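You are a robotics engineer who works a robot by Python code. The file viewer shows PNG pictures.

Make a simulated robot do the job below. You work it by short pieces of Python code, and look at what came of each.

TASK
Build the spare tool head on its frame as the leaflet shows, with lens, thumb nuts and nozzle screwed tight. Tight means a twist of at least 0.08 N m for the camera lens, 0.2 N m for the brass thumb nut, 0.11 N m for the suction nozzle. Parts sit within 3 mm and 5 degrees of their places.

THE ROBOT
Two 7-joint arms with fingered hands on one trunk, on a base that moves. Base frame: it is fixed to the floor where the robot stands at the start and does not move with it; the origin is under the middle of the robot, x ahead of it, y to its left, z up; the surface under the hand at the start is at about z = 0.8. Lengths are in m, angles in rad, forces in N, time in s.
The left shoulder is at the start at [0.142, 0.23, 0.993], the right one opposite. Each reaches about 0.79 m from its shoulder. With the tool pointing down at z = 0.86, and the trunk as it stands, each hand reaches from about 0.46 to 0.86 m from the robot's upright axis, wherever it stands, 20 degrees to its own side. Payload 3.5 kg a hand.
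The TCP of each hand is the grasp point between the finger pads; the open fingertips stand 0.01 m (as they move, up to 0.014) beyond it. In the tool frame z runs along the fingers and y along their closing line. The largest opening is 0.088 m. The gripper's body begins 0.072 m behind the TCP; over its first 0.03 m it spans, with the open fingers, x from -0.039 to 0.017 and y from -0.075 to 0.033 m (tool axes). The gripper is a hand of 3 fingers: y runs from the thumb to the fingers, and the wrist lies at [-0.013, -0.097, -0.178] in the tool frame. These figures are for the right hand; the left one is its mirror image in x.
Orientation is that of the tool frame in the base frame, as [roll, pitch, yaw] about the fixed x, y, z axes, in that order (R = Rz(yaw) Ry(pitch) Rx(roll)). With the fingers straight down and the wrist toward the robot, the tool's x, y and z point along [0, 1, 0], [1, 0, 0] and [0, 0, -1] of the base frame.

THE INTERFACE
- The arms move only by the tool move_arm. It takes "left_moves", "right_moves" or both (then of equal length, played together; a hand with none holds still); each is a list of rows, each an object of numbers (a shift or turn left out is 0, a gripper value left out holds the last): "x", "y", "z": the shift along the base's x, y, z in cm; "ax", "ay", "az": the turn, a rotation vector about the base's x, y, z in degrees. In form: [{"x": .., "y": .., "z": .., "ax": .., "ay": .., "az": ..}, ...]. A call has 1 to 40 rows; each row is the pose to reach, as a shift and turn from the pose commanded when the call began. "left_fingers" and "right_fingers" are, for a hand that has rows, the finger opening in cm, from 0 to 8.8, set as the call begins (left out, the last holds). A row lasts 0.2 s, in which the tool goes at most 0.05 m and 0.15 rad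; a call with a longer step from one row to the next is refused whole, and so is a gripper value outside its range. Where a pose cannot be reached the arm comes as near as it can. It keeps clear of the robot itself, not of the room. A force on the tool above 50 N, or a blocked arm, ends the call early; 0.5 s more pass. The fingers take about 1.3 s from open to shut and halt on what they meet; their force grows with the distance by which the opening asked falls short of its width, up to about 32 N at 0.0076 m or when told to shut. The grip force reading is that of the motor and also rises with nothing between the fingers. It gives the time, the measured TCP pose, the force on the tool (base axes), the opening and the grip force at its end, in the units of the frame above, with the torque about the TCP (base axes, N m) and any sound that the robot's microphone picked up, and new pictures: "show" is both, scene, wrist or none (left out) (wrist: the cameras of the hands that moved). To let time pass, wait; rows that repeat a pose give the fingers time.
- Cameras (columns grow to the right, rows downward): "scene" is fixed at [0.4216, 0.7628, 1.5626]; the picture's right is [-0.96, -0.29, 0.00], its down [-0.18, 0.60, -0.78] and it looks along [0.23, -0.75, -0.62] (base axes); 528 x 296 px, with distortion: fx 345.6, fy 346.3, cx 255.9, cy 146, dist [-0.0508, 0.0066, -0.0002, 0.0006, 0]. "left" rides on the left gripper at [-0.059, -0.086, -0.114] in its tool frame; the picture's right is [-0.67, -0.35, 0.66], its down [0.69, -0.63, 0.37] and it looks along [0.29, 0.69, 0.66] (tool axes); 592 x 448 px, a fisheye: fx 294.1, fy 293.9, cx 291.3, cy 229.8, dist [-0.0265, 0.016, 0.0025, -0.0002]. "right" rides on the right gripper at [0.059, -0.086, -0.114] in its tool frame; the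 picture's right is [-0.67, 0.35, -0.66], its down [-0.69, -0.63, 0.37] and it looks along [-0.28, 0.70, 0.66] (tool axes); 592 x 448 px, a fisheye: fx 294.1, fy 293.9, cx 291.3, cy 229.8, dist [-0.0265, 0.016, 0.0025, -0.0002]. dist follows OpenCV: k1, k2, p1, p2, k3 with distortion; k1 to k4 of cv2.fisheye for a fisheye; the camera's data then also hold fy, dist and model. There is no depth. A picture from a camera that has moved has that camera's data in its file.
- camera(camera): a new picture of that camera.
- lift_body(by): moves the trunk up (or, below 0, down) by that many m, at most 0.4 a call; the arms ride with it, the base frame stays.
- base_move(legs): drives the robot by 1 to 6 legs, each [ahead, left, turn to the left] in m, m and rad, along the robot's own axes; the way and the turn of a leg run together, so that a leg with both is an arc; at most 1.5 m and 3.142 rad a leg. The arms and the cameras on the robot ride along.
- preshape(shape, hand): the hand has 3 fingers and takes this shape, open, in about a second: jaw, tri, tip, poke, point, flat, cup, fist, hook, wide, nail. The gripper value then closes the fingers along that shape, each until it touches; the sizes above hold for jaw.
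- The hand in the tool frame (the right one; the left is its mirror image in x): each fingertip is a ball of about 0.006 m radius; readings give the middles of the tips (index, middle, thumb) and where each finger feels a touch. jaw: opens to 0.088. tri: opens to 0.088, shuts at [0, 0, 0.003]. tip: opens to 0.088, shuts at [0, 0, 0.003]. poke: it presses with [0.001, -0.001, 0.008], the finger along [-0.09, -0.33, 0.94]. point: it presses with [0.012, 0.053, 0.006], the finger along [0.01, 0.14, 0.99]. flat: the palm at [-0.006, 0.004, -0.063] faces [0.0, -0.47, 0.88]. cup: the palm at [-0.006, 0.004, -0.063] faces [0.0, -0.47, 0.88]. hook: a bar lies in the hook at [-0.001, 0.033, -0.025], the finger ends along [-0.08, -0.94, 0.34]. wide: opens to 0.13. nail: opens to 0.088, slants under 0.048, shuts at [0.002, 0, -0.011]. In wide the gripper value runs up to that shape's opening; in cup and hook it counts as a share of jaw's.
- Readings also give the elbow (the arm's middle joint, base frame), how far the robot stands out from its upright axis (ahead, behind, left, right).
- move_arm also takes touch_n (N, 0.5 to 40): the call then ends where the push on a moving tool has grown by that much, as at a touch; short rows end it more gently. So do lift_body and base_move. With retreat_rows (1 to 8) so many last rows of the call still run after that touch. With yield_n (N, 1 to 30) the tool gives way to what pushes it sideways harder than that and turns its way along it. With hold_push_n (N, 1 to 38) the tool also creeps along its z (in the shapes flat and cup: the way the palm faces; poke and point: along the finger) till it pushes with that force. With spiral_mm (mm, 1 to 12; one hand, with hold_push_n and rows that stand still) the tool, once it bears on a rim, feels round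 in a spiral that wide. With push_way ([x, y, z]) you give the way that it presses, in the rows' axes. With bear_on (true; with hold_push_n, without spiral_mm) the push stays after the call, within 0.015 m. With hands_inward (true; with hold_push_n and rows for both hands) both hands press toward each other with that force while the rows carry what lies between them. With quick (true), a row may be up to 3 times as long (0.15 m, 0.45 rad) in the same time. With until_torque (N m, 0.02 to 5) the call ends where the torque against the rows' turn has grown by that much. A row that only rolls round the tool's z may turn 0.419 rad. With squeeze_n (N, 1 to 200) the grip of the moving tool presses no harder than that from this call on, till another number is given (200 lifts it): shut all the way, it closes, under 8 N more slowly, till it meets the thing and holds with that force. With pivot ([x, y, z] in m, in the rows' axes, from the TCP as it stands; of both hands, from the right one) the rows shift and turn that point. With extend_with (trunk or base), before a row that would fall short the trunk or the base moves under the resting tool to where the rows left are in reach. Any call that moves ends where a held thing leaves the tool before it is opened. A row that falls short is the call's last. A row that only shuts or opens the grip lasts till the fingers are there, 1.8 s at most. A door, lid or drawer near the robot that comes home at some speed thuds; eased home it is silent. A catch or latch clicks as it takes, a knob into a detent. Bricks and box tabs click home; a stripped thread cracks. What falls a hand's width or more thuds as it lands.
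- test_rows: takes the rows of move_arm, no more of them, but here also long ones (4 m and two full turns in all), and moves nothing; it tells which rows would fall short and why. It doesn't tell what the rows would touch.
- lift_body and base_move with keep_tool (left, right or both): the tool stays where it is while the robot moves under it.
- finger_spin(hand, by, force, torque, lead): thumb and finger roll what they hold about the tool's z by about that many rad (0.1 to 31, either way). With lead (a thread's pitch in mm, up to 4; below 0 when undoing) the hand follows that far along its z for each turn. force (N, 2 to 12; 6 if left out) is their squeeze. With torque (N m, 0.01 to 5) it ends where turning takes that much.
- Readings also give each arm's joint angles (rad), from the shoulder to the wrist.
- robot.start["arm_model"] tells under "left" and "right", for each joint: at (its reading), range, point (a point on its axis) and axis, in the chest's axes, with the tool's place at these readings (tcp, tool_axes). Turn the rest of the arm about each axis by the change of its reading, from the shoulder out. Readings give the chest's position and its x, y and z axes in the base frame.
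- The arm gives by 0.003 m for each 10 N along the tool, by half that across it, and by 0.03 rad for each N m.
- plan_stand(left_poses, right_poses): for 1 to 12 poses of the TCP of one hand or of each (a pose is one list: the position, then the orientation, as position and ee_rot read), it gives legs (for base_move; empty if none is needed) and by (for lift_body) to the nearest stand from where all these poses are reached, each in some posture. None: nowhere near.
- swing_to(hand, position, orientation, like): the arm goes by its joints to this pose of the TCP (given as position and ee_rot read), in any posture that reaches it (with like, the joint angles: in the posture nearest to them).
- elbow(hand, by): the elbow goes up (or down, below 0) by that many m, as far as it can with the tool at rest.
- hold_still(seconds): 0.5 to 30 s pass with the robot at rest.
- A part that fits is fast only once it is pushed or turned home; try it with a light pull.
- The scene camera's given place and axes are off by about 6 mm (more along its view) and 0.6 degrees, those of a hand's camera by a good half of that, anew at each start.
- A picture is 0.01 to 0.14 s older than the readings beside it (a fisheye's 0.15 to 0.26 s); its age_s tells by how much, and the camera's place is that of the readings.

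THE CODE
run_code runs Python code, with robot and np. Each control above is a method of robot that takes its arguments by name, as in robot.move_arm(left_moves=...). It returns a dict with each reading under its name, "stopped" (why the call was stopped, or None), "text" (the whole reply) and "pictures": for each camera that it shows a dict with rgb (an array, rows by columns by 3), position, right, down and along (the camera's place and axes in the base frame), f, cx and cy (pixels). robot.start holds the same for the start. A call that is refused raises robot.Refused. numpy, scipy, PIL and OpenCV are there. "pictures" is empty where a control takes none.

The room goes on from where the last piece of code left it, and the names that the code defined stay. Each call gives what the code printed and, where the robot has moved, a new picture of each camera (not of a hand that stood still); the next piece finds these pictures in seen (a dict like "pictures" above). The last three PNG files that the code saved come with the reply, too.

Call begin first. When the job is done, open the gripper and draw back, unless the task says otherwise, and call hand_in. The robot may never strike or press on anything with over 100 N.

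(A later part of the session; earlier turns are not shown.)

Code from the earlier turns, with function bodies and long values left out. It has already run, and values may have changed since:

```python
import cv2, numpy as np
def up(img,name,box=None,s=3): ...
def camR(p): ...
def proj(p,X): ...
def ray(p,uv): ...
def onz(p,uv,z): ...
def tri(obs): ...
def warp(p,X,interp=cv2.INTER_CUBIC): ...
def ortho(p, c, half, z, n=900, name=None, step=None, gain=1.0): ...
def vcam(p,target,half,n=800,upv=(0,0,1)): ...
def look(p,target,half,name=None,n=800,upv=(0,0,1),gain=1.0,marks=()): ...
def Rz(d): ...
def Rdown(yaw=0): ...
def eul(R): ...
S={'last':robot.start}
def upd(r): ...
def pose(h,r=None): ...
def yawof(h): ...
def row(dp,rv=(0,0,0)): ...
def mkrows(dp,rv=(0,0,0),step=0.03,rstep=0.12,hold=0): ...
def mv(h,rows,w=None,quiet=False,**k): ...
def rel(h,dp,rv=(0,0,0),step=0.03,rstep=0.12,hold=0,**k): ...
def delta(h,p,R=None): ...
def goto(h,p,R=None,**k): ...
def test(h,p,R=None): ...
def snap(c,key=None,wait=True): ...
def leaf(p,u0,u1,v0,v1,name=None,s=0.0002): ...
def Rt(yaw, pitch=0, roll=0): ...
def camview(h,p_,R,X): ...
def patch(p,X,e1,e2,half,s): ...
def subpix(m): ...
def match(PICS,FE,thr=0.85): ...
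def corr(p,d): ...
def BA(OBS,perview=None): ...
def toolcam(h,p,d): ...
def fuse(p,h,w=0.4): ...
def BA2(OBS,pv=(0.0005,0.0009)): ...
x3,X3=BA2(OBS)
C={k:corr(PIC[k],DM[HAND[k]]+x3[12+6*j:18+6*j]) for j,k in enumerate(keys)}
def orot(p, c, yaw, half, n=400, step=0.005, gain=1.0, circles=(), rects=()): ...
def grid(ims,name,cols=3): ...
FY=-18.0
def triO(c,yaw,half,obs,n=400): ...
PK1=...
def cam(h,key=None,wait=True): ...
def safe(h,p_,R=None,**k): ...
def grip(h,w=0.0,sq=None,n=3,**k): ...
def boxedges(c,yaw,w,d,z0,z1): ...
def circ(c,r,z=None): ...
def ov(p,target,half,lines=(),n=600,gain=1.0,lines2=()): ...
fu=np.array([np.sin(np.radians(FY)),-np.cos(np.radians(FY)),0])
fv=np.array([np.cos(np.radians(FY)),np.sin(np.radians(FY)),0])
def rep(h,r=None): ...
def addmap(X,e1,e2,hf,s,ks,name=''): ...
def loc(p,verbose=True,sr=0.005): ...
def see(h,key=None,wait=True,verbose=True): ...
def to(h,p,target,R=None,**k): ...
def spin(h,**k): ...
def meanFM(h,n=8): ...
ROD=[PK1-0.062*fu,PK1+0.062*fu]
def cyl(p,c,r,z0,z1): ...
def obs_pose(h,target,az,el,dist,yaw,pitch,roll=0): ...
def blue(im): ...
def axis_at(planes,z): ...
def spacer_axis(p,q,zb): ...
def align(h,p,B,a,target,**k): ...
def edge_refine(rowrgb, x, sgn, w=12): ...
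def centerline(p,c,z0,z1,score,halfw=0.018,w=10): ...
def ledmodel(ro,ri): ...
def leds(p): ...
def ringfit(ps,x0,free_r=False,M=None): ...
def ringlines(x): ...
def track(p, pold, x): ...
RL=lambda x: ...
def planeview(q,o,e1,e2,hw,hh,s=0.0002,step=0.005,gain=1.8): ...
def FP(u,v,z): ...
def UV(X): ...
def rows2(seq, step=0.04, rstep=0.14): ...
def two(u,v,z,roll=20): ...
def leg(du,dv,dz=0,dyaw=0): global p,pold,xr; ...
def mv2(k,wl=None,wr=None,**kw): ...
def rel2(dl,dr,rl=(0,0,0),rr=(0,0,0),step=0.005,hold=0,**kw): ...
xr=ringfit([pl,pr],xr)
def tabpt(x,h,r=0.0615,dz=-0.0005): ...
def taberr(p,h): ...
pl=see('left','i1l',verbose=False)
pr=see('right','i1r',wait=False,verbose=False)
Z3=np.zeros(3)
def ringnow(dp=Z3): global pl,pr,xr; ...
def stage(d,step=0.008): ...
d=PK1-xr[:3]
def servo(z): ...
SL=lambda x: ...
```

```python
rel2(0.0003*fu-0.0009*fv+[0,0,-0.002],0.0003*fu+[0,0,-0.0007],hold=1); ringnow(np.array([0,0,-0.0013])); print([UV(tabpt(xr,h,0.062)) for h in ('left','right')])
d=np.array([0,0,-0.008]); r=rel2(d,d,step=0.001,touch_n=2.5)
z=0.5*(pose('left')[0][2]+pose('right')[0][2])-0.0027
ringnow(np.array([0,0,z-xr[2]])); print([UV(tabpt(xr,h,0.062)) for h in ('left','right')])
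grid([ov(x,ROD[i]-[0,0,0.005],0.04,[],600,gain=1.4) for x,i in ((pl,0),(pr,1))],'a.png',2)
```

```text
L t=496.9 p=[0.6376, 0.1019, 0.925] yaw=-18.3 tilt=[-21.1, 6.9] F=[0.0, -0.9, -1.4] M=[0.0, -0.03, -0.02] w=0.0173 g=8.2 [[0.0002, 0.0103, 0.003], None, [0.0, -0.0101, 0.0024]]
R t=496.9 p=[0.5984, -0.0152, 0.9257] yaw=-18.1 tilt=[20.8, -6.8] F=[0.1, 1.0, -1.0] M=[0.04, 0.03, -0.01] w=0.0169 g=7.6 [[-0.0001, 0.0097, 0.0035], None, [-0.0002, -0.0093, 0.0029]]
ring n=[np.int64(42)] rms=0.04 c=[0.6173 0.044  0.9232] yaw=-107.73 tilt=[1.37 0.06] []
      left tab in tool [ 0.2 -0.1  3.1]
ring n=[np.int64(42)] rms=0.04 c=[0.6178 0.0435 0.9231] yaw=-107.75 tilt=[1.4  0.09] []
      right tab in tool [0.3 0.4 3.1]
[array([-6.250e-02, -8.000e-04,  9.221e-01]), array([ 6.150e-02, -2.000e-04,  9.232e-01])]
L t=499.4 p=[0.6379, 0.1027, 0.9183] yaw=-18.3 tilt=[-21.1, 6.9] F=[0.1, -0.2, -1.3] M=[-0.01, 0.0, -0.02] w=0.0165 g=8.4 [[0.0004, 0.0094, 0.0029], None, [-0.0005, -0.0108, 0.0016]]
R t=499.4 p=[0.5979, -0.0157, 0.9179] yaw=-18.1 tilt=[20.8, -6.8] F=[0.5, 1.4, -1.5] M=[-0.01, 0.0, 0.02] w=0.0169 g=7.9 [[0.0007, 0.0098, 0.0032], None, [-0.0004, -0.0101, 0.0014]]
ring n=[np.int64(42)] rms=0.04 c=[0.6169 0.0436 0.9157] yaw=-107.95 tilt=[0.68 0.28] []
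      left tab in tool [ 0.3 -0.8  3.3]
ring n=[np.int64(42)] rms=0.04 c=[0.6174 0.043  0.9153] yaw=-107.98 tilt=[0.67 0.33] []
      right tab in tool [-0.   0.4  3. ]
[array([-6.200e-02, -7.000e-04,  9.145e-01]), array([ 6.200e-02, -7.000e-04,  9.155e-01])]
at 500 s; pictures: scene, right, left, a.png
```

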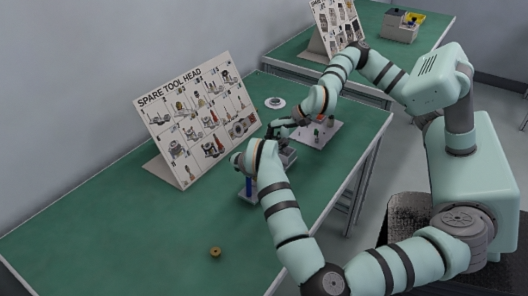

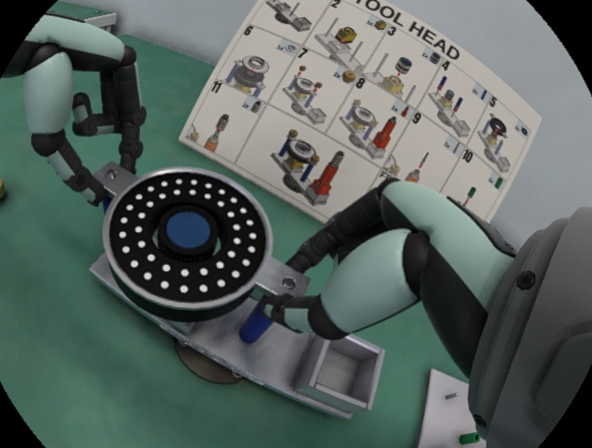

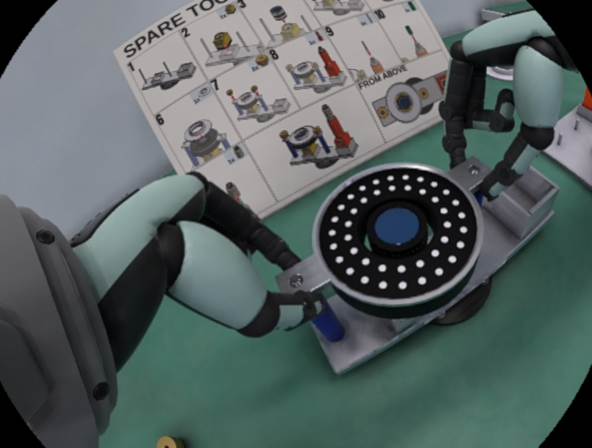

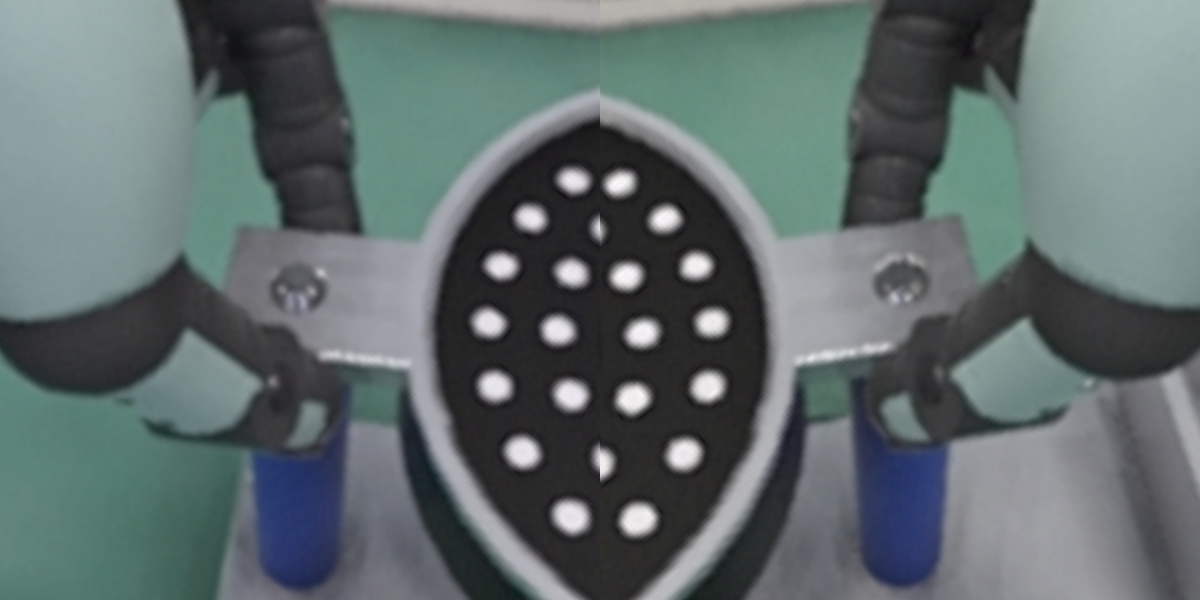

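```python
d=np.array([0,0,-0.011])+0.0004*fv; r=rel2(d,d,step=0.001,touch_n=2.5)
z=0.5*(pose('left')[0][2]+pose('right')[0][2])-0.0027
ringnow(np.array([0,0,z-xr[2]])); print([UV(tabpt(xr,h,0.062)) for h in ('left','right')])
if xr[2]<0.9105:
    rel2(Z3,Z3,hold=2,wl=0.036,wr=0.036)
    rel2(np.array([0,0,0.04])-0.012*fu,np.array([0,0,0.04])+0.012*fu,step=0.006)
    ringnow(); print([UV(tabpt(xr,h,0.062)) for h in ('left','right')])
grid([ov(x,xr[:3],0.1,ringlines(xr),600,gain=1.4,lines2=RL(x)) for x in (pl,pr)],'a.png',2)
```

```text
L t=502.3 p=[0.6384, 0.1025, 0.912] yaw=-18.3 tilt=[-21.1, 6.9] F=[-0.1, -0.9, 1.2] M=[-0.03, -0.02, -0.01] w=0.0166 g=7.6 [[0.0003, 0.0094, 0.0028], None, [0.0005, -0.0111, 0.0022]] stopped in row 10 (right hand): TOUCH
R t=502.3 p=[0.5979, -0.0145, 0.9111] yaw=-18.1 tilt=[20.8, -6.8] F=[0.2, 0.3, 0.4] M=[-0.02, 0.01, 0.03] w=0.0174 g=7.6 [[0.0, 0.0097, 0.003], None, [0.0004, -0.0104, 0.0025]] stopped in row 10 (right hand): TOUCH
ring n=[np.int64(42)] rms=0.04 c=[0.6173 0.0436 0.9099] yaw=-108.15 tilt=[ 0.16 -0.11] []
      left tab in tool [-0.1 -1.   2.7]
ring n=[np.int64(42)] rms=0.04 c=[0.6177 0.0429 0.9095] yaw=-108.12 tilt=[ 0.1 -0.1] []
      right tab in tool [0.1 0.2 2.4]
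[array([-6.200e-02, -2.000e-04,  9.092e-01]), array([ 6.200e-02, -5.000e-04,  9.091e-01])]
L t=504.6 p=[0.6385, 0.1025, 0.9119] yaw=-18.3 tilt=[-21.1, 6.9] F=[-0.17, 0.13, 0.27] M=[-0.02, 0.0, 0.01] w=0.0352 g=0.1 
R t=504.6 p=[0.5979, -0.0144, 0.911] yaw=-18.1 tilt=[20.8, -7.0] F=[0.19, -0.14, 0.42] M=[-0.01, 0.02, -0.02] w=0.0352 g=0.0 
L t=506.4 p=[0.641, 0.1137, 0.9524] yaw=-18.3 tilt=[-21.1, 6.9] F=[0.8, -0.4, 0.1] M=[0.02, -0.01, 0.03] w=0.0352 g=0.1 
R t=506.4 p=[0.5941, -0.0287, 0.9519] yaw=-18.1 tilt=[20.8, -7.0] F=[-0.2, 0.5, 0.2] M=[0.0, -0.02, -0.01] w=0.0352 g=0.0 
ring n=[np.int64(42)] rms=0.04 c=[0.6172 0.0437 0.9097] yaw=-108.05 tilt=[-0.15 -0.01] []
      left tab in tool [ 5.5 -0.5 44.3]
ring n=[np.int64(42)] rms=0.04 c=[0.6177 0.0431 0.9093] yaw=-108.07 tilt=[-0.18 -0.01] []
      right tab in tool [-3.2  0.4 44.5]
[array([-6.220e-02, -4.000e-04,  9.091e-01]), array([ 6.18e-02, -6.00e-04,  9.09e-01])]
at 507 s; pictures: scene, right, left, a.png
```

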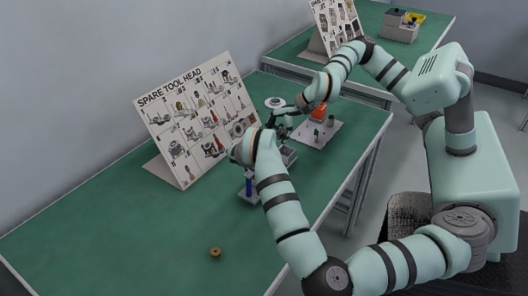

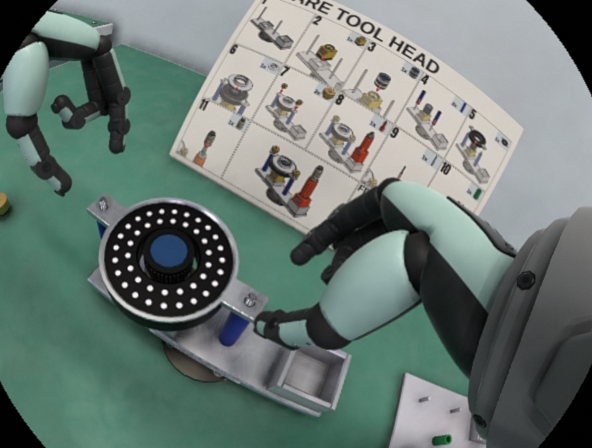

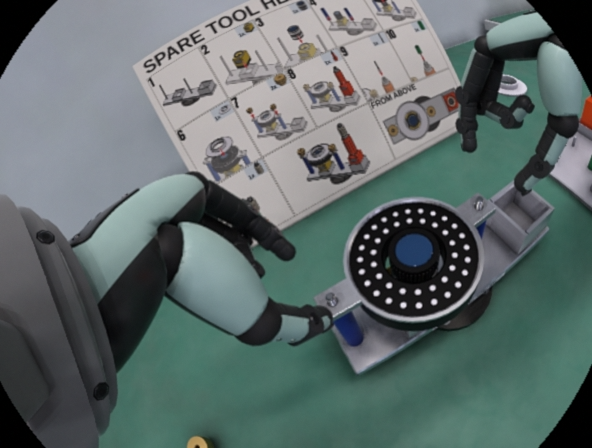

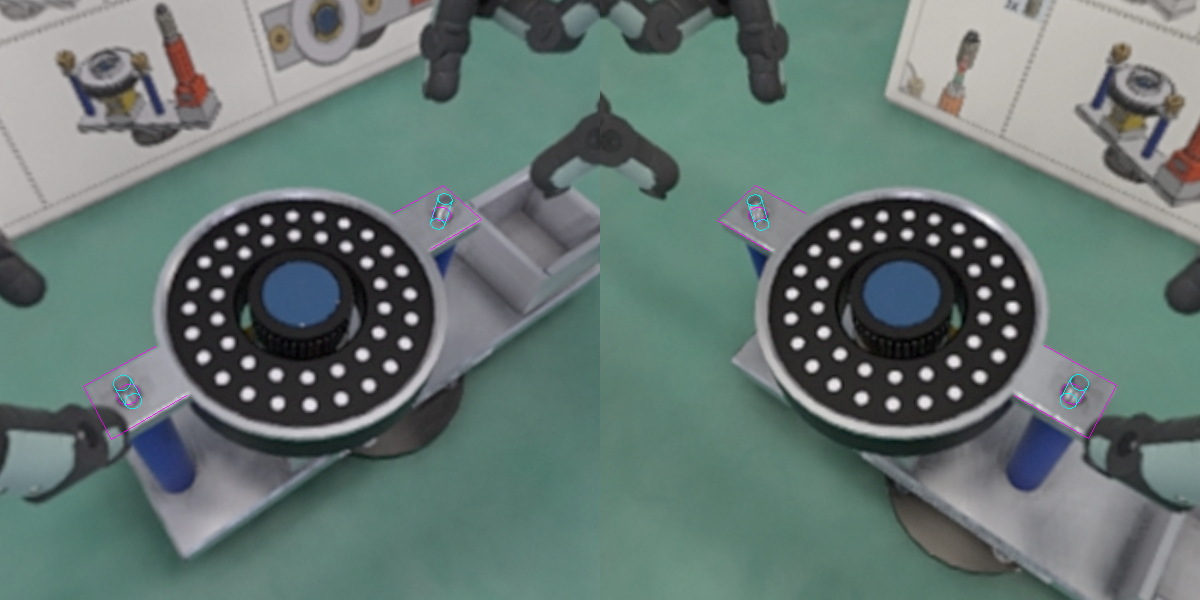

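```python
RING=xr.copy()
rel2(np.array([0,0,0.07])-0.06*fu,np.array([0,0,0.09])+0.05*fu,step=0.03)
safe('left',[0.70,0.28,0.99],Rt(-40))
upd(robot.preshape(shape='tri',hand='right'))
safe('right',[0.66,-0.28,1.04],Rt(-18),w=0.066)
safe('right',[0.697,-0.446,0.96],Rt(-35),step=0.025)
p=see('right','j0')
safe('right',[0.697,-0.446,0.87],Rt(-35),step=0.02)
p=see('right','j1')
DF=np.array([0.6966,-0.4459,0.803])
grid([orot(C[k],DF,FY,0.05,400,circles=[0.044,0.023,0.019]) for k in ('j0','j1','r0','r1','r5','c2')],'a.png')
grid([ov(C[k],DF,0.05,[],600) for k in ('c3','j1')],'b.png',2)
```

```text
L t=508.2 p=[0.6598, 0.1707, 1.0224] yaw=-18.2 tilt=[-21.2, 6.9] F=[0.1, 0.5, -0.1] M=[-0.04, 0.0, 0.02] w=0.0352 g=0.0 
R t=508.2 p=[0.5788, -0.075, 1.0417] yaw=-18.0 tilt=[21.0, -6.8] F=[0.3, 0.4, 0.2] M=[-0.01, 0.01, 0.03] w=0.0352 g=0.0 
L t=509.7 p=[0.7003, 0.2801, 0.9895] yaw=-39.5 tilt=[0.3, -0.2] F=[-0.5, 0.0, -0.5] M=[0.01, 0.01, 0.01] w=0.0352 g=0.1 
R t=513.5 p=[0.6587, -0.2794, 1.0389] yaw=-17.8 tilt=[0.0, -0.0] F=[-0.2, -0.1, -0.6] M=[0.02, -0.02, -0.02] w=0.0671 g=0.1 
R t=515.6 p=[0.6974, -0.449, 0.9601] yaw=-35.2 tilt=[0.1, 0.3] F=[-0.1, -0.4, -0.5] M=[0.0, -0.01, 0.0] w=0.0671 g=0.2 
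loc n=1 rms=0.01 shift=[-0.6  0.8 -0.4] sd=0.65 tcp=[ 0.6974 -0.4477  0.9595]
R t=517.6 p=[0.6973, -0.4439, 0.8688] yaw=-35.3 tilt=[0.1, -0.0] F=[0.3, -0.4, 0.3] M=[-0.02, 0.02, 0.0] w=0.0671 g=0.0 
loc n=1 rms=0.01 shift=[ 0.1  0.9 -0.1] sd=0.59 tcp=[ 0.697  -0.4438  0.8677]
at 518 s; pictures: scene, right, left, a.png, b.png
```

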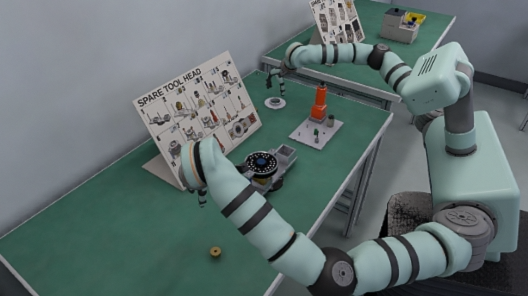

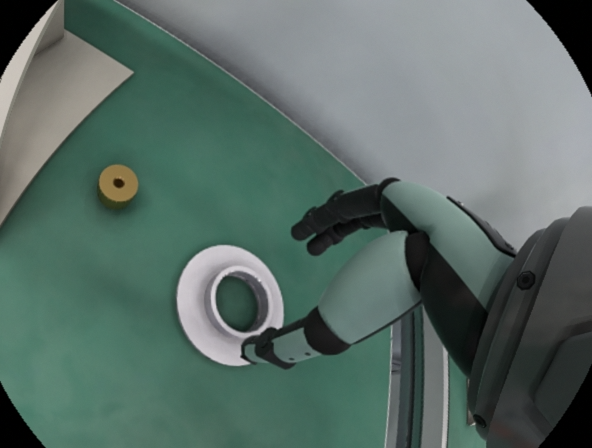

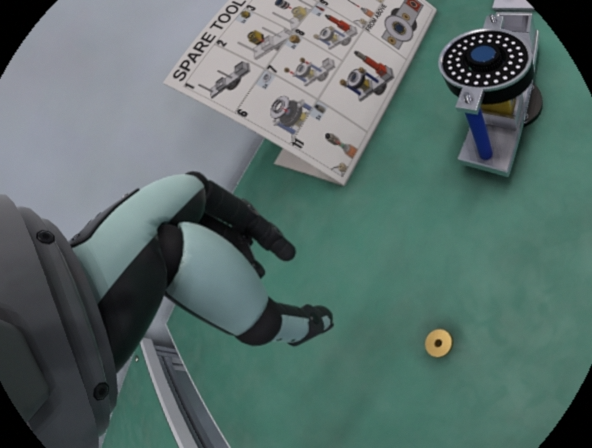

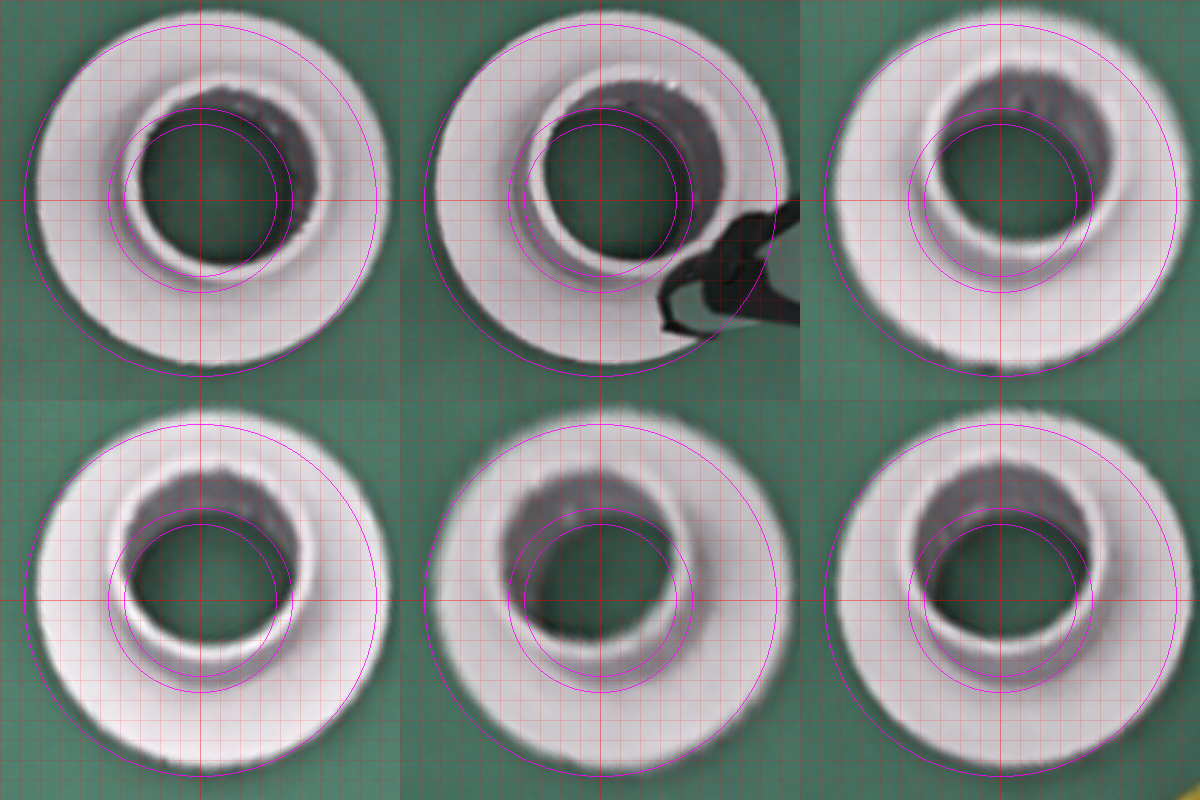

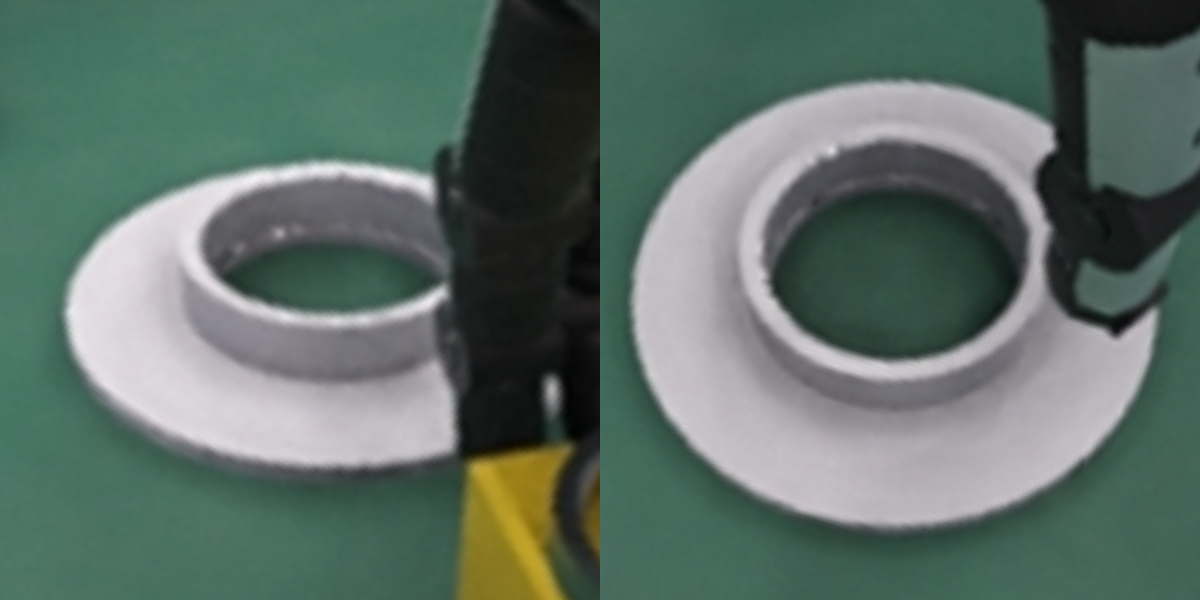

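```python
DF=DF+0.0032*fu+0.003*fv; DF[2]=0.8025
to('right',p,[DF[0],DF[1],0.825],Rt(-35),step=0.01)
p=see('right','j2')
DL=lambda c:[circ(c,0.044),circ(c,0.025,c[2]+0.010),circ(c,0.0215,c[2]+0.010)]
im0=ov(p,DF,0.055,DL(DF),600)
to('right',p,[DF[0],DF[1],0.818],Rt(-35),step=0.004)
r=rel('right',[0,0,-0.009],step=0.001,touch_n=2)
rel('right',[0,0,0.001])
p=see('right','j3')
grid([im0,ov(p,DF,0.055,DL(DF),600)],'a.png',2)
```

```text
R t=519.5 p=[0.6985, -0.4488, 0.8264] yaw=-34.7 tilt=[-0.4, -0.0] F=[1.0, -0.6, 0.6] M=[-0.01, -0.01, 0.01] w=0.0671 g=0.0 
loc n=1 rms=0.00 shift=[-0.3 -0.1 -0.2] sd=0.43 tcp=[ 0.6981 -0.4491  0.8266]
R t=520.9 p=[0.6998, -0.451, 0.8178] yaw=-35.2 tilt=[0.2, 0.1] F=[0.5, 0.2, 0.9] M=[0.02, 0.0, 0.0] w=0.0671 g=0.1 
R t=523.0 p=[0.6992, -0.451, 0.814] yaw=-35.2 tilt=[0.1, 0.1] F=[-0.1, -0.1, 2.6] M=[-0.04, -0.05, -0.01] w=0.0675 g=0.0 [None, [-0.0102, 0.0396, 0.01], None] stopped in row 8 (right hand): TOUCH
R t=523.4 p=[0.6997, -0.4512, 0.8136] yaw=-35.2 tilt=[0.1, 0.2] F=[0.2, -0.1, 1.0] M=[-0.02, -0.06, -0.02] w=0.0675 g=0.2 [None, [-0.0102, 0.0395, 0.0099], None]
loc n=1 rms=0.00 shift=[0.3 0.3 0.2] sd=0.45 tcp=[ 0.6996 -0.4508  0.814 ]
at 524 s; pictures: scene, right, a.png
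```

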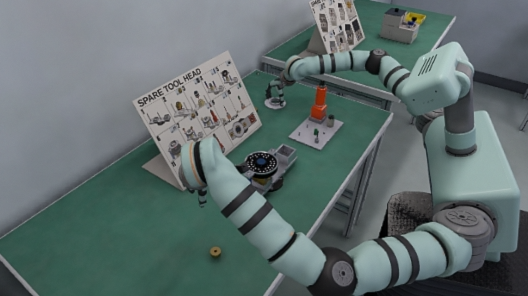

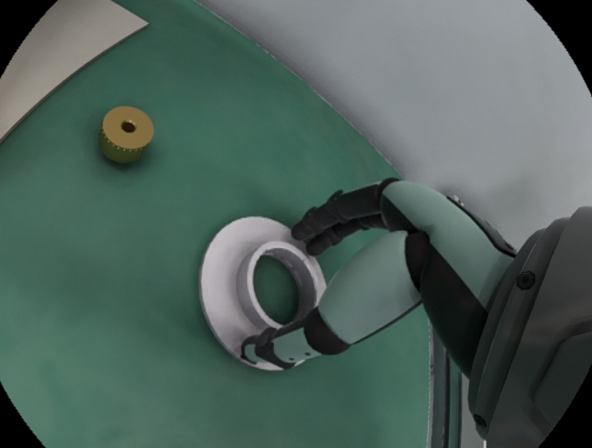

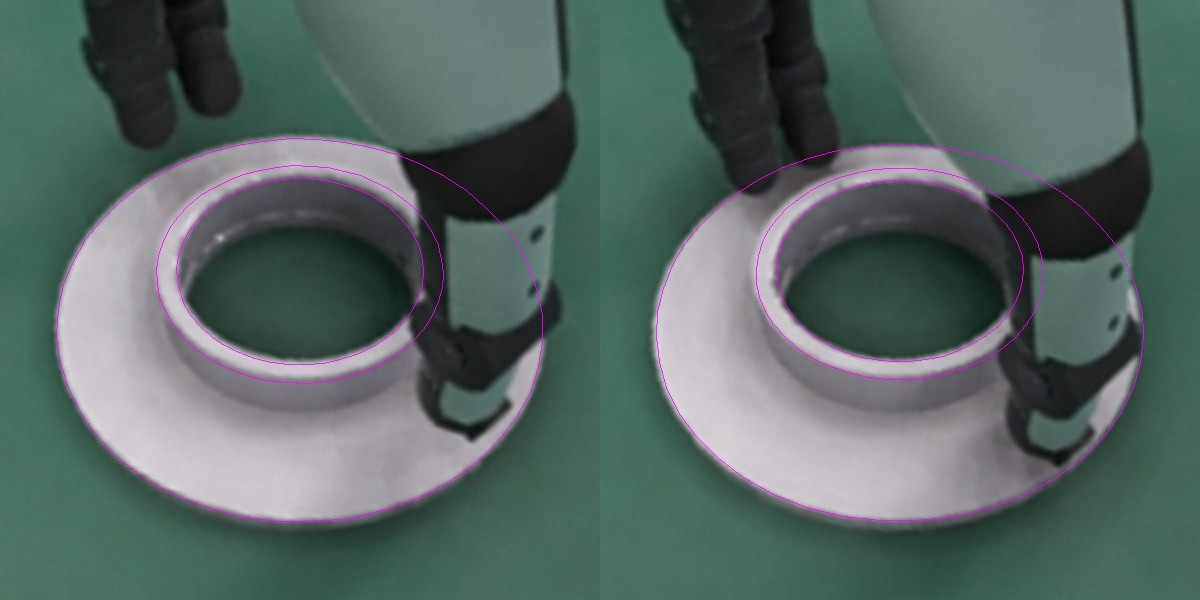

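```python
r=grip('right',0,8,n=5); print(r['right_fingertips'])
p=see('right','j4'); off=DF+[0,0,0.001]-p['tcp']; print(off)
ims=[ov(p,DF,0.055,DL(p['tcp']+off),400)]
rel('right',[0,0,0.006],step=0.002,hold=1)
p=see('right','j5'); ims.append(ov(p,p['tcp']+off,0.055,DL(p['tcp']+off),400))
rel('right',[-0.04,0.0,0.002],step=0.01,hold=1)
rel('right',[0.015,0.015,0.0],step=0.01,hold=3)
p=see('right','j6'); ims.append(ov(p,p['tcp']+off,0.055,DL(p['tcp']+off),400))
grid(ims,'a.png',3)
```

```text
R t=525.9 p=[0.6997, -0.4513, 0.8135] yaw=-35.2 tilt=[0.2, 0.1] F=[0.14, 0.15, 0.04] M=[0.01, 0.01, 0.01] w=0.0441 g=7.6 [[0.0057, 0.0232, 0.0033], [-0.0062, 0.0216, 0.0031], [0.0009, -0.0263, 0.0026]]
[[0.0069, 0.0272, 0.0028], [-0.0076, 0.0262, 0.0034], [-0.0002, -0.0305, 0.0031]]
loc n=1 rms=0.00 shift=[0.2 0.2 0.2] sd=0.43 tcp=[ 0.6996 -0.4509  0.8139]
[-0.00109881  0.00103802 -0.01041665]
R t=527.4 p=[0.6975, -0.4505, 0.8204] yaw=-35.2 tilt=[0.1, 0.2] F=[0.1, 0.3, -0.2] M=[-0.02, 0.0, 0.01] w=0.0439 g=7.7 [[0.0061, 0.0232, 0.0023], [-0.0066, 0.0224, 0.0036], [0.0013, -0.0259, 0.0031]]
loc n=1 rms=0.01 shift=[0.3 0.6 0.2] sd=0.50 tcp=[ 0.6988 -0.4502  0.8206]
R t=529.4 p=[0.6587, -0.4506, 0.8222] yaw=-35.2 tilt=[0.2, 0.1] F=[-0.2, 0.1, -0.4] M=[0.01, 0.01, -0.01] w=0.0433 g=7.9 [[0.006, 0.0235, 0.0044], [-0.0064, 0.0214, 0.0034], [0.0003, -0.0276, 0.0032]]
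R t=530.7 p=[0.6731, -0.4363, 0.8214] yaw=-35.2 tilt=[0.2, 0.1] F=[0.47, 0.02, -0.3] M=[0.0, -0.01, 0.01] w=0.0433 g=8.2 [[0.0063, 0.0225, 0.005], [-0.0069, 0.0214, 0.0031], [-0.0009, -0.027, 0.0034]]
loc n=1 rms=0.01 shift=[1.1 0.4 0.7] sd=0.50 tcp=[ 0.6748 -0.4354  0.822 ]
at 531 s; pictures: scene, right, a.png
```

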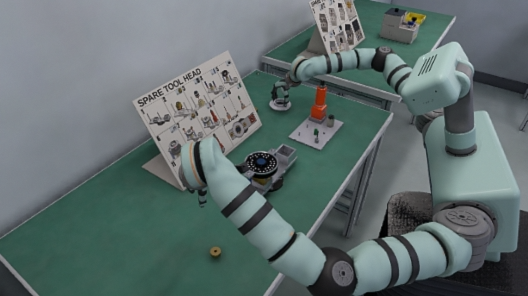

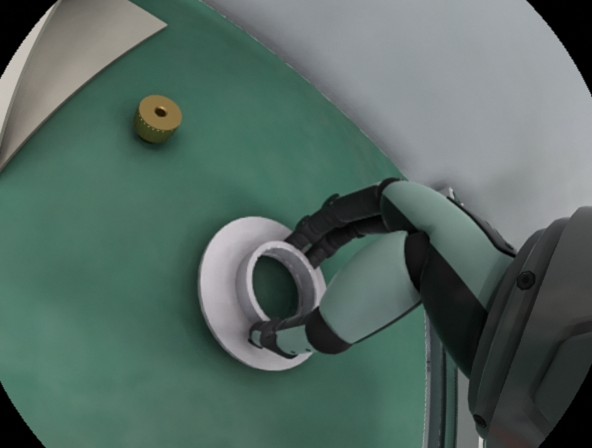

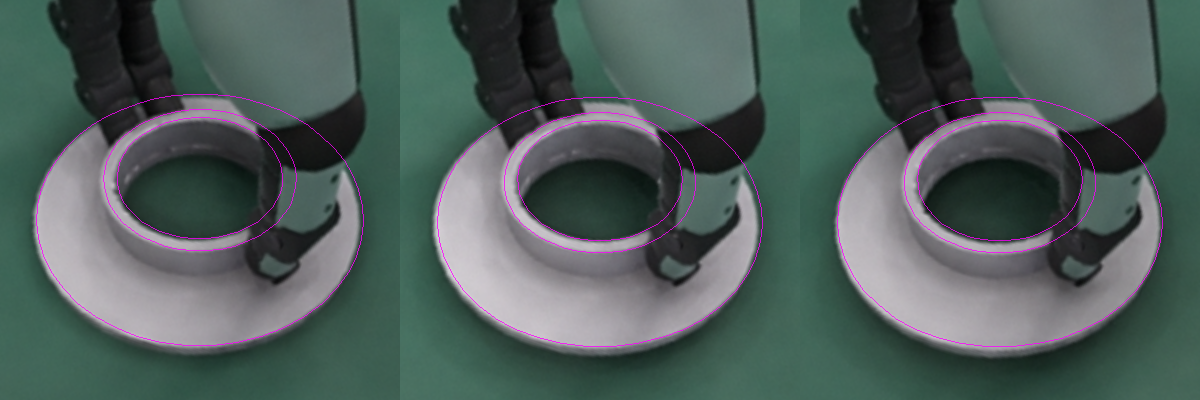

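```python
def shift(a,b,box):
    A=a['rgb'][box[1]:box[3],box[0]:box[2]].astype(np.float32).mean(-1); B=b['rgb'][box[1]-6:box[3]+6,box[0]-6:box[2]+6].astype(np.float32).mean(-1)
    m=subpix(cv2.matchTemplate(B,A,cv2.TM_CCOEFF_NORMED)); 
    return None if m is None else np.round([m[0]-6,m[1]-6,m[2]],2)
BX=[(240,236,284,266),(240,285,275,316),(300,262,322,285)]
for k in ('j5','j6'): print(k,[shift(C['j4'],C[k],b) for b in BX])
for i in range(3):
    rel('right',[0.02,-0.03,0.0],[0,0,-0.15],step=0.012,quiet=True); rel('right',[-0.02,0.03,0.0],[0,0,0.15],step=0.012,hold=2)
    p=see('right','j7',verbose=False); print([shift(C['j4'],p,b) for b in BX])
```

```text
j5 [array([ 0.58, -0.08,  0.98]), array([0.89, 1.2 , 0.99]), array([-0.1 ,  0.76,  0.97])]
j6 [array([-0.46,  0.63,  0.98]), array([-0.01,  0.92,  0.99]), array([-0.14,  1.06,  0.98])]
R t=533.8 p=[0.6737, -0.4353, 0.8218] yaw=-35.1 tilt=[0.3, 0.2] F=[0.28, 0.31, -0.17] M=[0.0, 0.01, 0.02] w=0.0432 g=7.7 [[0.0063, 0.0227, 0.0045], [-0.0066, 0.0218, 0.0035], [0.0004, -0.0271, 0.0029]]
[array([-1.12,  0.59,  0.98]), array([-0.79, -0.36,  0.99]), array([-0.12,  1.05,  0.98])]
R t=536.7 p=[0.6742, -0.4361, 0.8229] yaw=-35.3 tilt=[0.0, -0.2] F=[-0.08, 0.36, 0.01] M=[0.01, -0.01, 0.02] w=0.0432 g=8.1 [[0.0061, 0.0227, 0.0033], [-0.0062, 0.0216, 0.0024], [0.0006, -0.0272, 0.0023]]
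[array([-1.22,  0.53,  0.98]), array([-0.81, -0.33,  0.99]), array([-0.18,  1.23,  0.97])]
R t=539.8 p=[0.6747, -0.4354, 0.8217] yaw=-35.1 tilt=[0.3, 0.0] F=[-0.16, 0.26, -0.33] M=[-0.03, 0.02, 0.02] w=0.0432 g=7.5 [[0.0068, 0.0224, 0.0033], [-0.0061, 0.0223, 0.0024], [-0.0001, -0.0267, 0.0029]]
[array([0.51, 0.69, 0.98]), array([0.95, 1.98, 0.99]), array([0.02, 0.84, 0.98])]
at 540 s; pictures: scene
```

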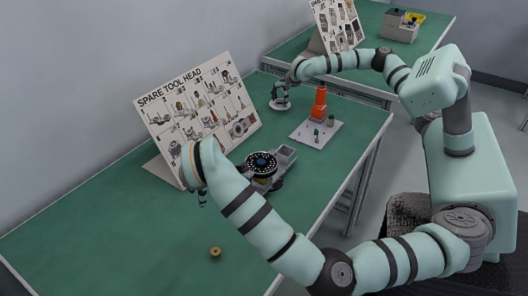

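```python
def chk():
    p=see('right','j8',verbose=False); s=[shift(C['j4'],p,b) for b in BX]; print(s)
    if any(x is None or np.hypot(x[0],x[1])>3.5 for x in s) or S['last']['right_gripper_width']<0.041: raise Exception('check the grip')
    return p
safe('right',[0.675,-0.435,0.89],Rt(-35),step=0.012); chk()
safe('right',[0.675,-0.42,0.955],Rt(-30),step=0.012); chk()
safe('right',[0.655,-0.25,0.955],Rt(-22),step=0.015); chk()
safe('right',[0.635,-0.10,0.955],Rt(FY),step=0.015); chk()
safe('right',[0.618,0.043,0.95],Rt(FY),step=0.015); p=chk()
```

```text
R t=542.6 p=[0.6742, -0.4359, 0.8926] yaw=-35.2 tilt=[-0.1, 0.0] F=[0.0, -0.6, -0.9] M=[-0.03, -0.01, 0.01] w=0.0433 g=8.4 [[0.0058, 0.0235, 0.003], [-0.005, 0.0216, 0.0032], [0.0006, -0.027, 0.003]]
[array([0.11, 0.98, 0.96]), array([-0.05,  0.24,  0.98]), array([0.07, 0.99, 0.96])]
R t=545.1 p=[0.675, -0.4195, 0.9534] yaw=-30.0 tilt=[-0.0, 0.1] F=[-0.8, 0.2, -0.4] M=[-0.03, -0.01, 0.0] w=0.0433 g=8.3 [[0.0058, 0.0233, 0.0028], [-0.0062, 0.0216, 0.0032], [0.0003, -0.0274, 0.0037]]
[array([-0.03,  0.22,  0.96]), array([-0.07,  0.94,  0.99]), array([-0.11,  1.45,  0.93])]
R t=548.5 p=[0.6555, -0.2506, 0.9543] yaw=-21.9 tilt=[0.1, 0.1] F=[-0.9, 0.5, -0.3] M=[0.0, 0.0, 0.0] w=0.0433 g=8.5 [[0.006, 0.0234, 0.0029], [-0.005, 0.0221, 0.0028], [0.0002, -0.027, 0.003]]
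[array([-0.08,  0.25,  0.96]), array([-0.1 ,  0.98,  0.98]), array([0.11, 1.74, 0.9 ])]
R t=552.2 p=[0.6352, -0.0995, 0.9574] yaw=-17.9 tilt=[-0.2, -0.3] F=[-0.1, 0.2, -0.3] M=[0.0, 0.01, -0.02] w=0.0433 g=7.9 [[0.0066, 0.0226, 0.0028], [-0.0058, 0.0219, 0.0032], [0.0001, -0.0278, 0.0032]]
[array([-0.18, -0.16,  0.68]), array([-0.26,  0.49,  0.94]), array([-0.12,  1.37,  0.91])]
R t=555.9 p=[0.6179, 0.0432, 0.9482] yaw=-17.9 tilt=[0.2, 0.1] F=[0.6, -0.3, -0.1] M=[0.0, 0.05, 0.0] w=0.0435 g=7.9 [[0.0053, 0.0233, 0.0036], [-0.0062, 0.0218, 0.0029], [0.0004, -0.0263, 0.0033]]
[array([-1.11,  0.29,  0.97]), array([-0.9 ,  0.56,  0.96]), array([0.08, 1.02, 0.95])]
at 556 s; pictures: scene, right
```

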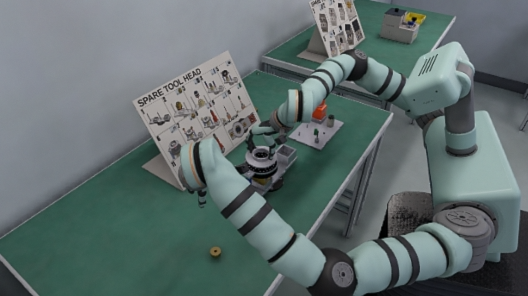

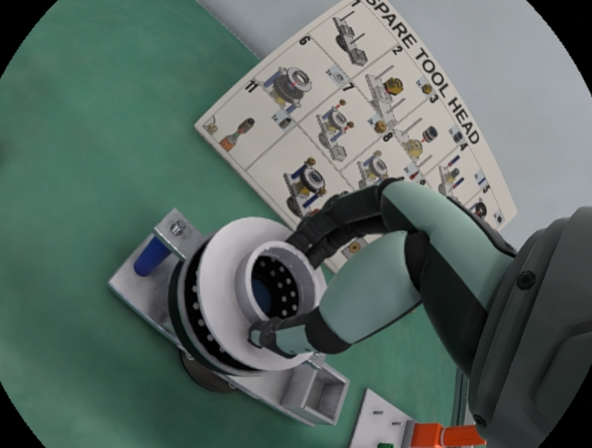

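```python
offT=C['j4']['R'].T@off
to('right',p,np.r_[(RING[:3]-p['R']@offT)[:2],0.932],Rt(FY),step=0.005)
p=see('right','j9'); q=see('left','j9l',wait=False); c=p['tcp']+p['R']@offT; print(UV(c),UV(RING[:3]))
RR=[circ(RING[:3],0.048,0.9135),circ(RING[:3],0.045,0.9135)]
grid([ov(x,RING[:3]+[0,0,0.01],0.058,DL(c),600,lines2=RR) for x in (p,q)],'a.png',2)
grid([orot(C['ir'],RING[:3]*[1,1,0]+[0,0,0.9135],FY,0.055,600,circles=[0.045,0.048],gain=1.5),orot(C['il'],RING[:3]*[1,1,0]+[0,0,0.9135],FY,0.055,600,circles=[0.045,0.048],gain=1.5)],'b.png',2)
```

```text
R t=557.7 p=[0.6196, 0.0415, 0.9316] yaw=-17.9 tilt=[0.0, 0.1] F=[0.9, -0.1, -0.6] M=[-0.03, -0.01, 0.0] w=0.0434 g=7.9 [[0.0059, 0.0228, 0.0025], [-0.006, 0.0224, 0.003], [-0.0007, -0.0273, 0.0021]]
loc n=20 rms=0.09 shift=[-0.8 -0.  -0.1] sd=0.32 tcp=[0.6187 0.042  0.9322]
loc n=20 rms=0.09 shift=[ 0.4 -0.2  0. ] sd=0.27 tcp=[0.7007 0.2811 0.9876]
[ 5.000e-04 -3.000e-04  9.218e-01] [-2.000e-04 -5.000e-04  9.095e-01]
at 558 s; pictures: scene, right, a.png, b.png
```

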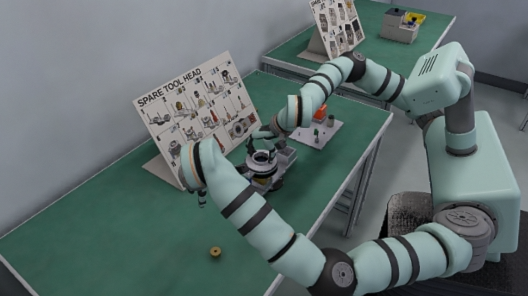

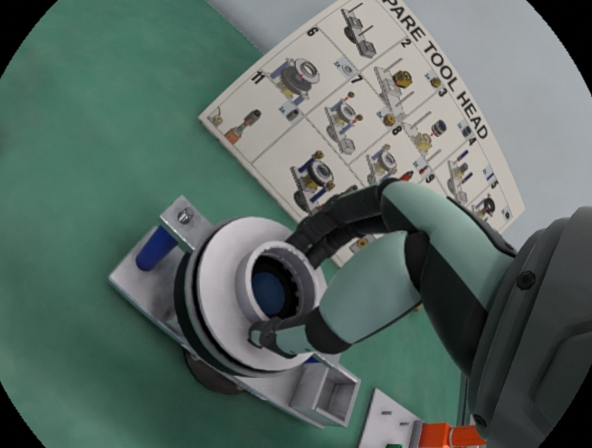

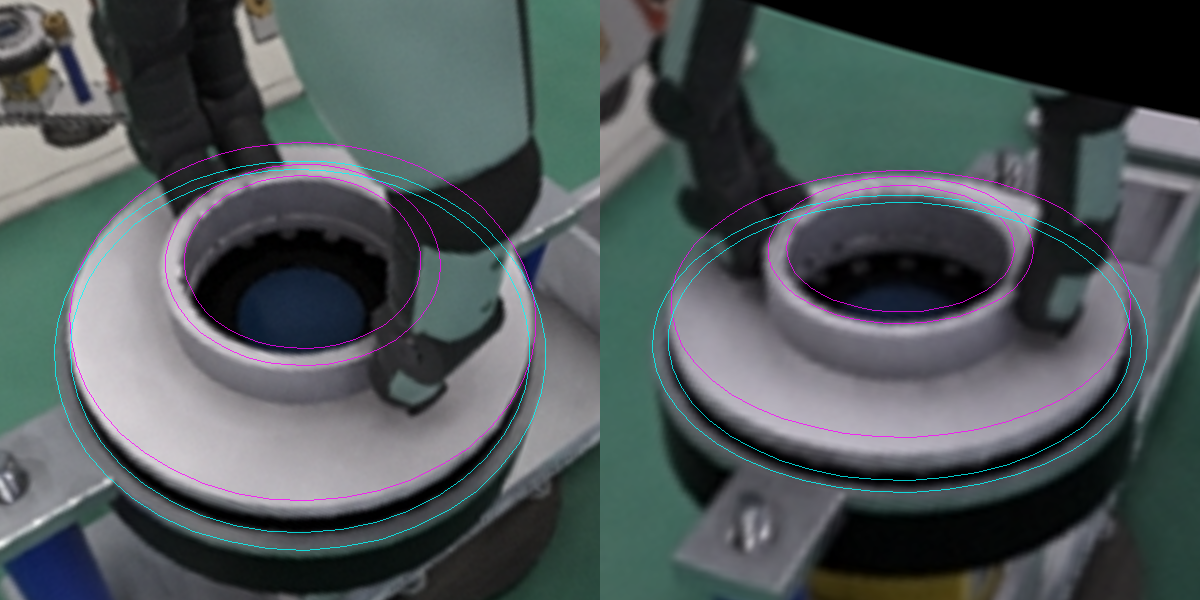

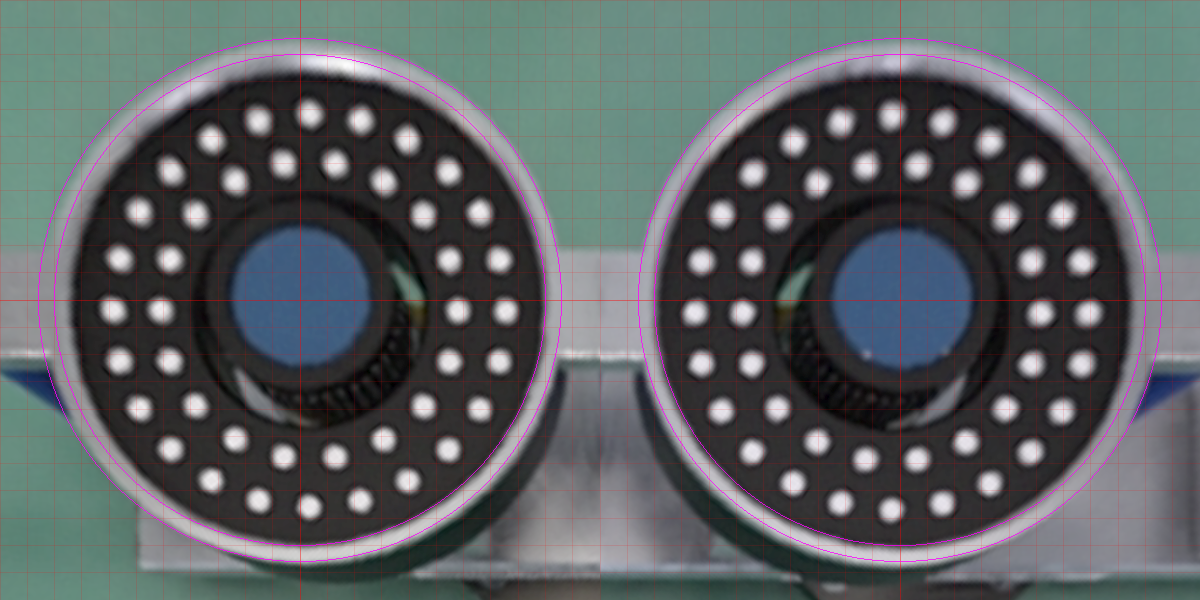

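```python
rel('right',-0.0003*fu+[0,0,-0.001],quiet=True)
r=rel('right',[0,0,-0.011],step=0.001,touch_n=2.5)
p=see('right','j10'); q=see('left','j10l',wait=False); c=p['tcp']+p['R']@offT; print(UV(c),UV(RING[:3]))
grid([ov(x,RING[:3]+[0,0,0.005],0.058,[],600) for x in (p,q)],'a.png',2)
```

```text
R t=561.1 p=[0.6176, 0.0423, 0.925] yaw=-17.9 tilt=[0.2, 0.1] F=[1.8, 1.2, 0.4] M=[-0.03, 0.02, 0.05] w=0.0430 g=8.0 [[0.0055, 0.0222, 0.0039], [-0.0056, 0.0224, 0.0032], [-0.0004, -0.0259, 0.0036]] heard: snap stopped in row 9 (right hand): TOUCH
loc n=19 rms=0.08 shift=[-0.  -0.3  0.9] sd=0.29 tcp=[0.6176 0.042  0.9255]
loc n=20 rms=0.09 shift=[ 0.4 -0.2  0.1] sd=0.27 tcp=[0.7007 0.2812 0.9876]
[ 9.00e-04 -1.30e-03  9.15e-01] [-2.000e-04 -5.000e-04  9.095e-01]
at 562 s; pictures: scene, right, a.png
```

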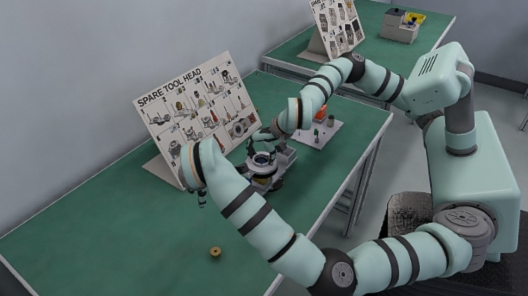

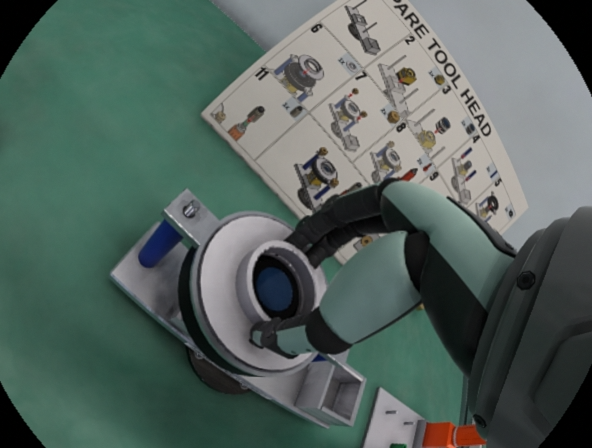

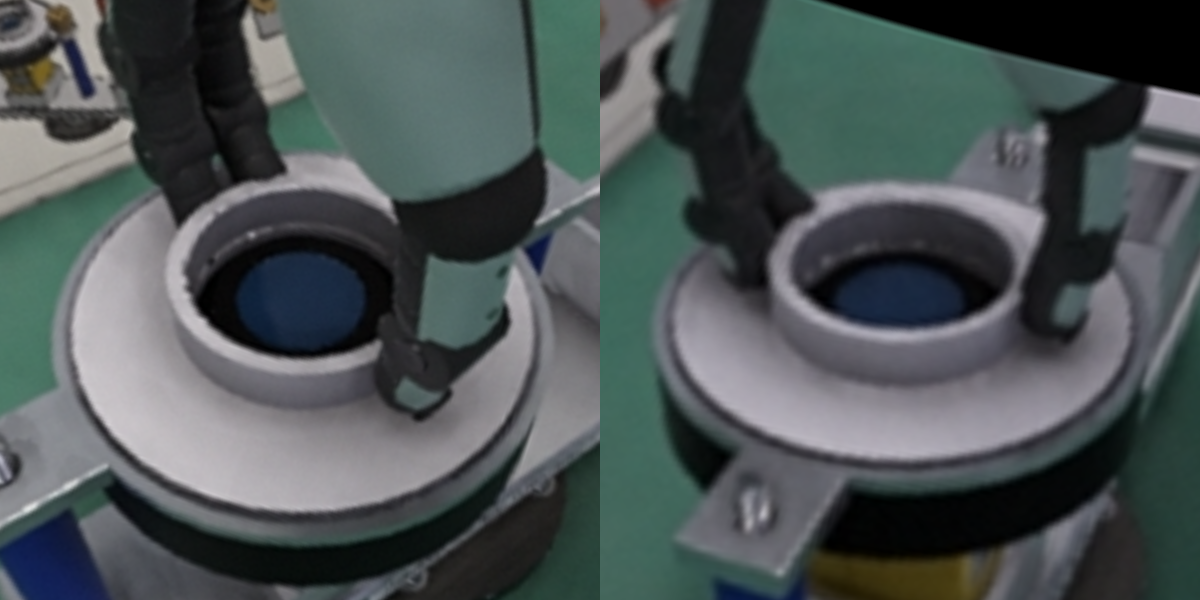

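```python
rel('right',[0.0004,0.0004,0],quiet=True)
r=rel('right',[0,0,-0.004],step=0.0005,touch_n=5)
p=see('right')
grip('right',0.064)
rel('right',[0,0,0.04],step=0.008)
p=see('right','j11'); q=see('left','j11l',wait=False)
c=np.r_[RING[:2],0.9135]
grid([ov(x,c,0.058,DL(c),600) for x in (p,q)],'a.png',2)
NR=X3[30].copy(); NL=X3[31].copy()
NLs=lambda x,c:cyl(x,c,0.013,0.805,c[2])+[circ(c,0.003),circ(c,0.008,0.7995)]
grid([ov(C[k],NR-[0,0,0.008],0.025,NLs(C[k],NR),400,gain=1.4) for k in ('j3','j6','c3')]+[ov(C[k],NL-[0,0,0.008],0.025,NLs(C[k],NL),400,gain=1.4) for k in ('e12','d10','h8')],'b.png')
```

```text
R t=564.1 p=[0.6186, 0.0429, 0.9249] yaw=-17.8 tilt=[0.2, 0.1] F=[-0.3, -1.1, 2.7] M=[0.05, 0.0, 0.04] w=0.0433 g=8.1 [[0.0065, 0.023, 0.0041], [-0.0055, 0.0217, 0.003], [0.0, -0.0266, 0.0029]] stopped in row 8 (right hand): TOUCH
loc n=19 rms=0.09 shift=[ 0.2 -0.5 -0.2] sd=0.29 tcp=[0.6186 0.0424 0.9248]
R t=566.5 p=[0.6187, 0.0431, 0.9249] yaw=-17.9 tilt=[0.1, -0.0] F=[0.04, -0.2, 0.97] M=[0.03, 0.0, -0.01] w=0.0621 g=0.1 [None, [-0.011, 0.0379, 0.0092], [0.0033, -0.0398, 0.0101]]
R t=567.9 p=[0.6186, 0.0431, 0.9646] yaw=-17.9 tilt=[0.1, -0.0] F=[0.7, -0.8, 0.9] M=[0.01, -0.02, -0.02] w=0.0621 g=0.1 
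loc n=18 rms=0.10 shift=[ 0.3 -0.3  0.5] sd=0.31 tcp=[0.6184 0.0425 0.9643]
loc n=19 rms=0.09 shift=[ 0.6 -0.2 -0.3] sd=0.27 tcp=[0.7007 0.2811 0.9873]
at 568 s; pictures: scene, right, a.png, b.png
```

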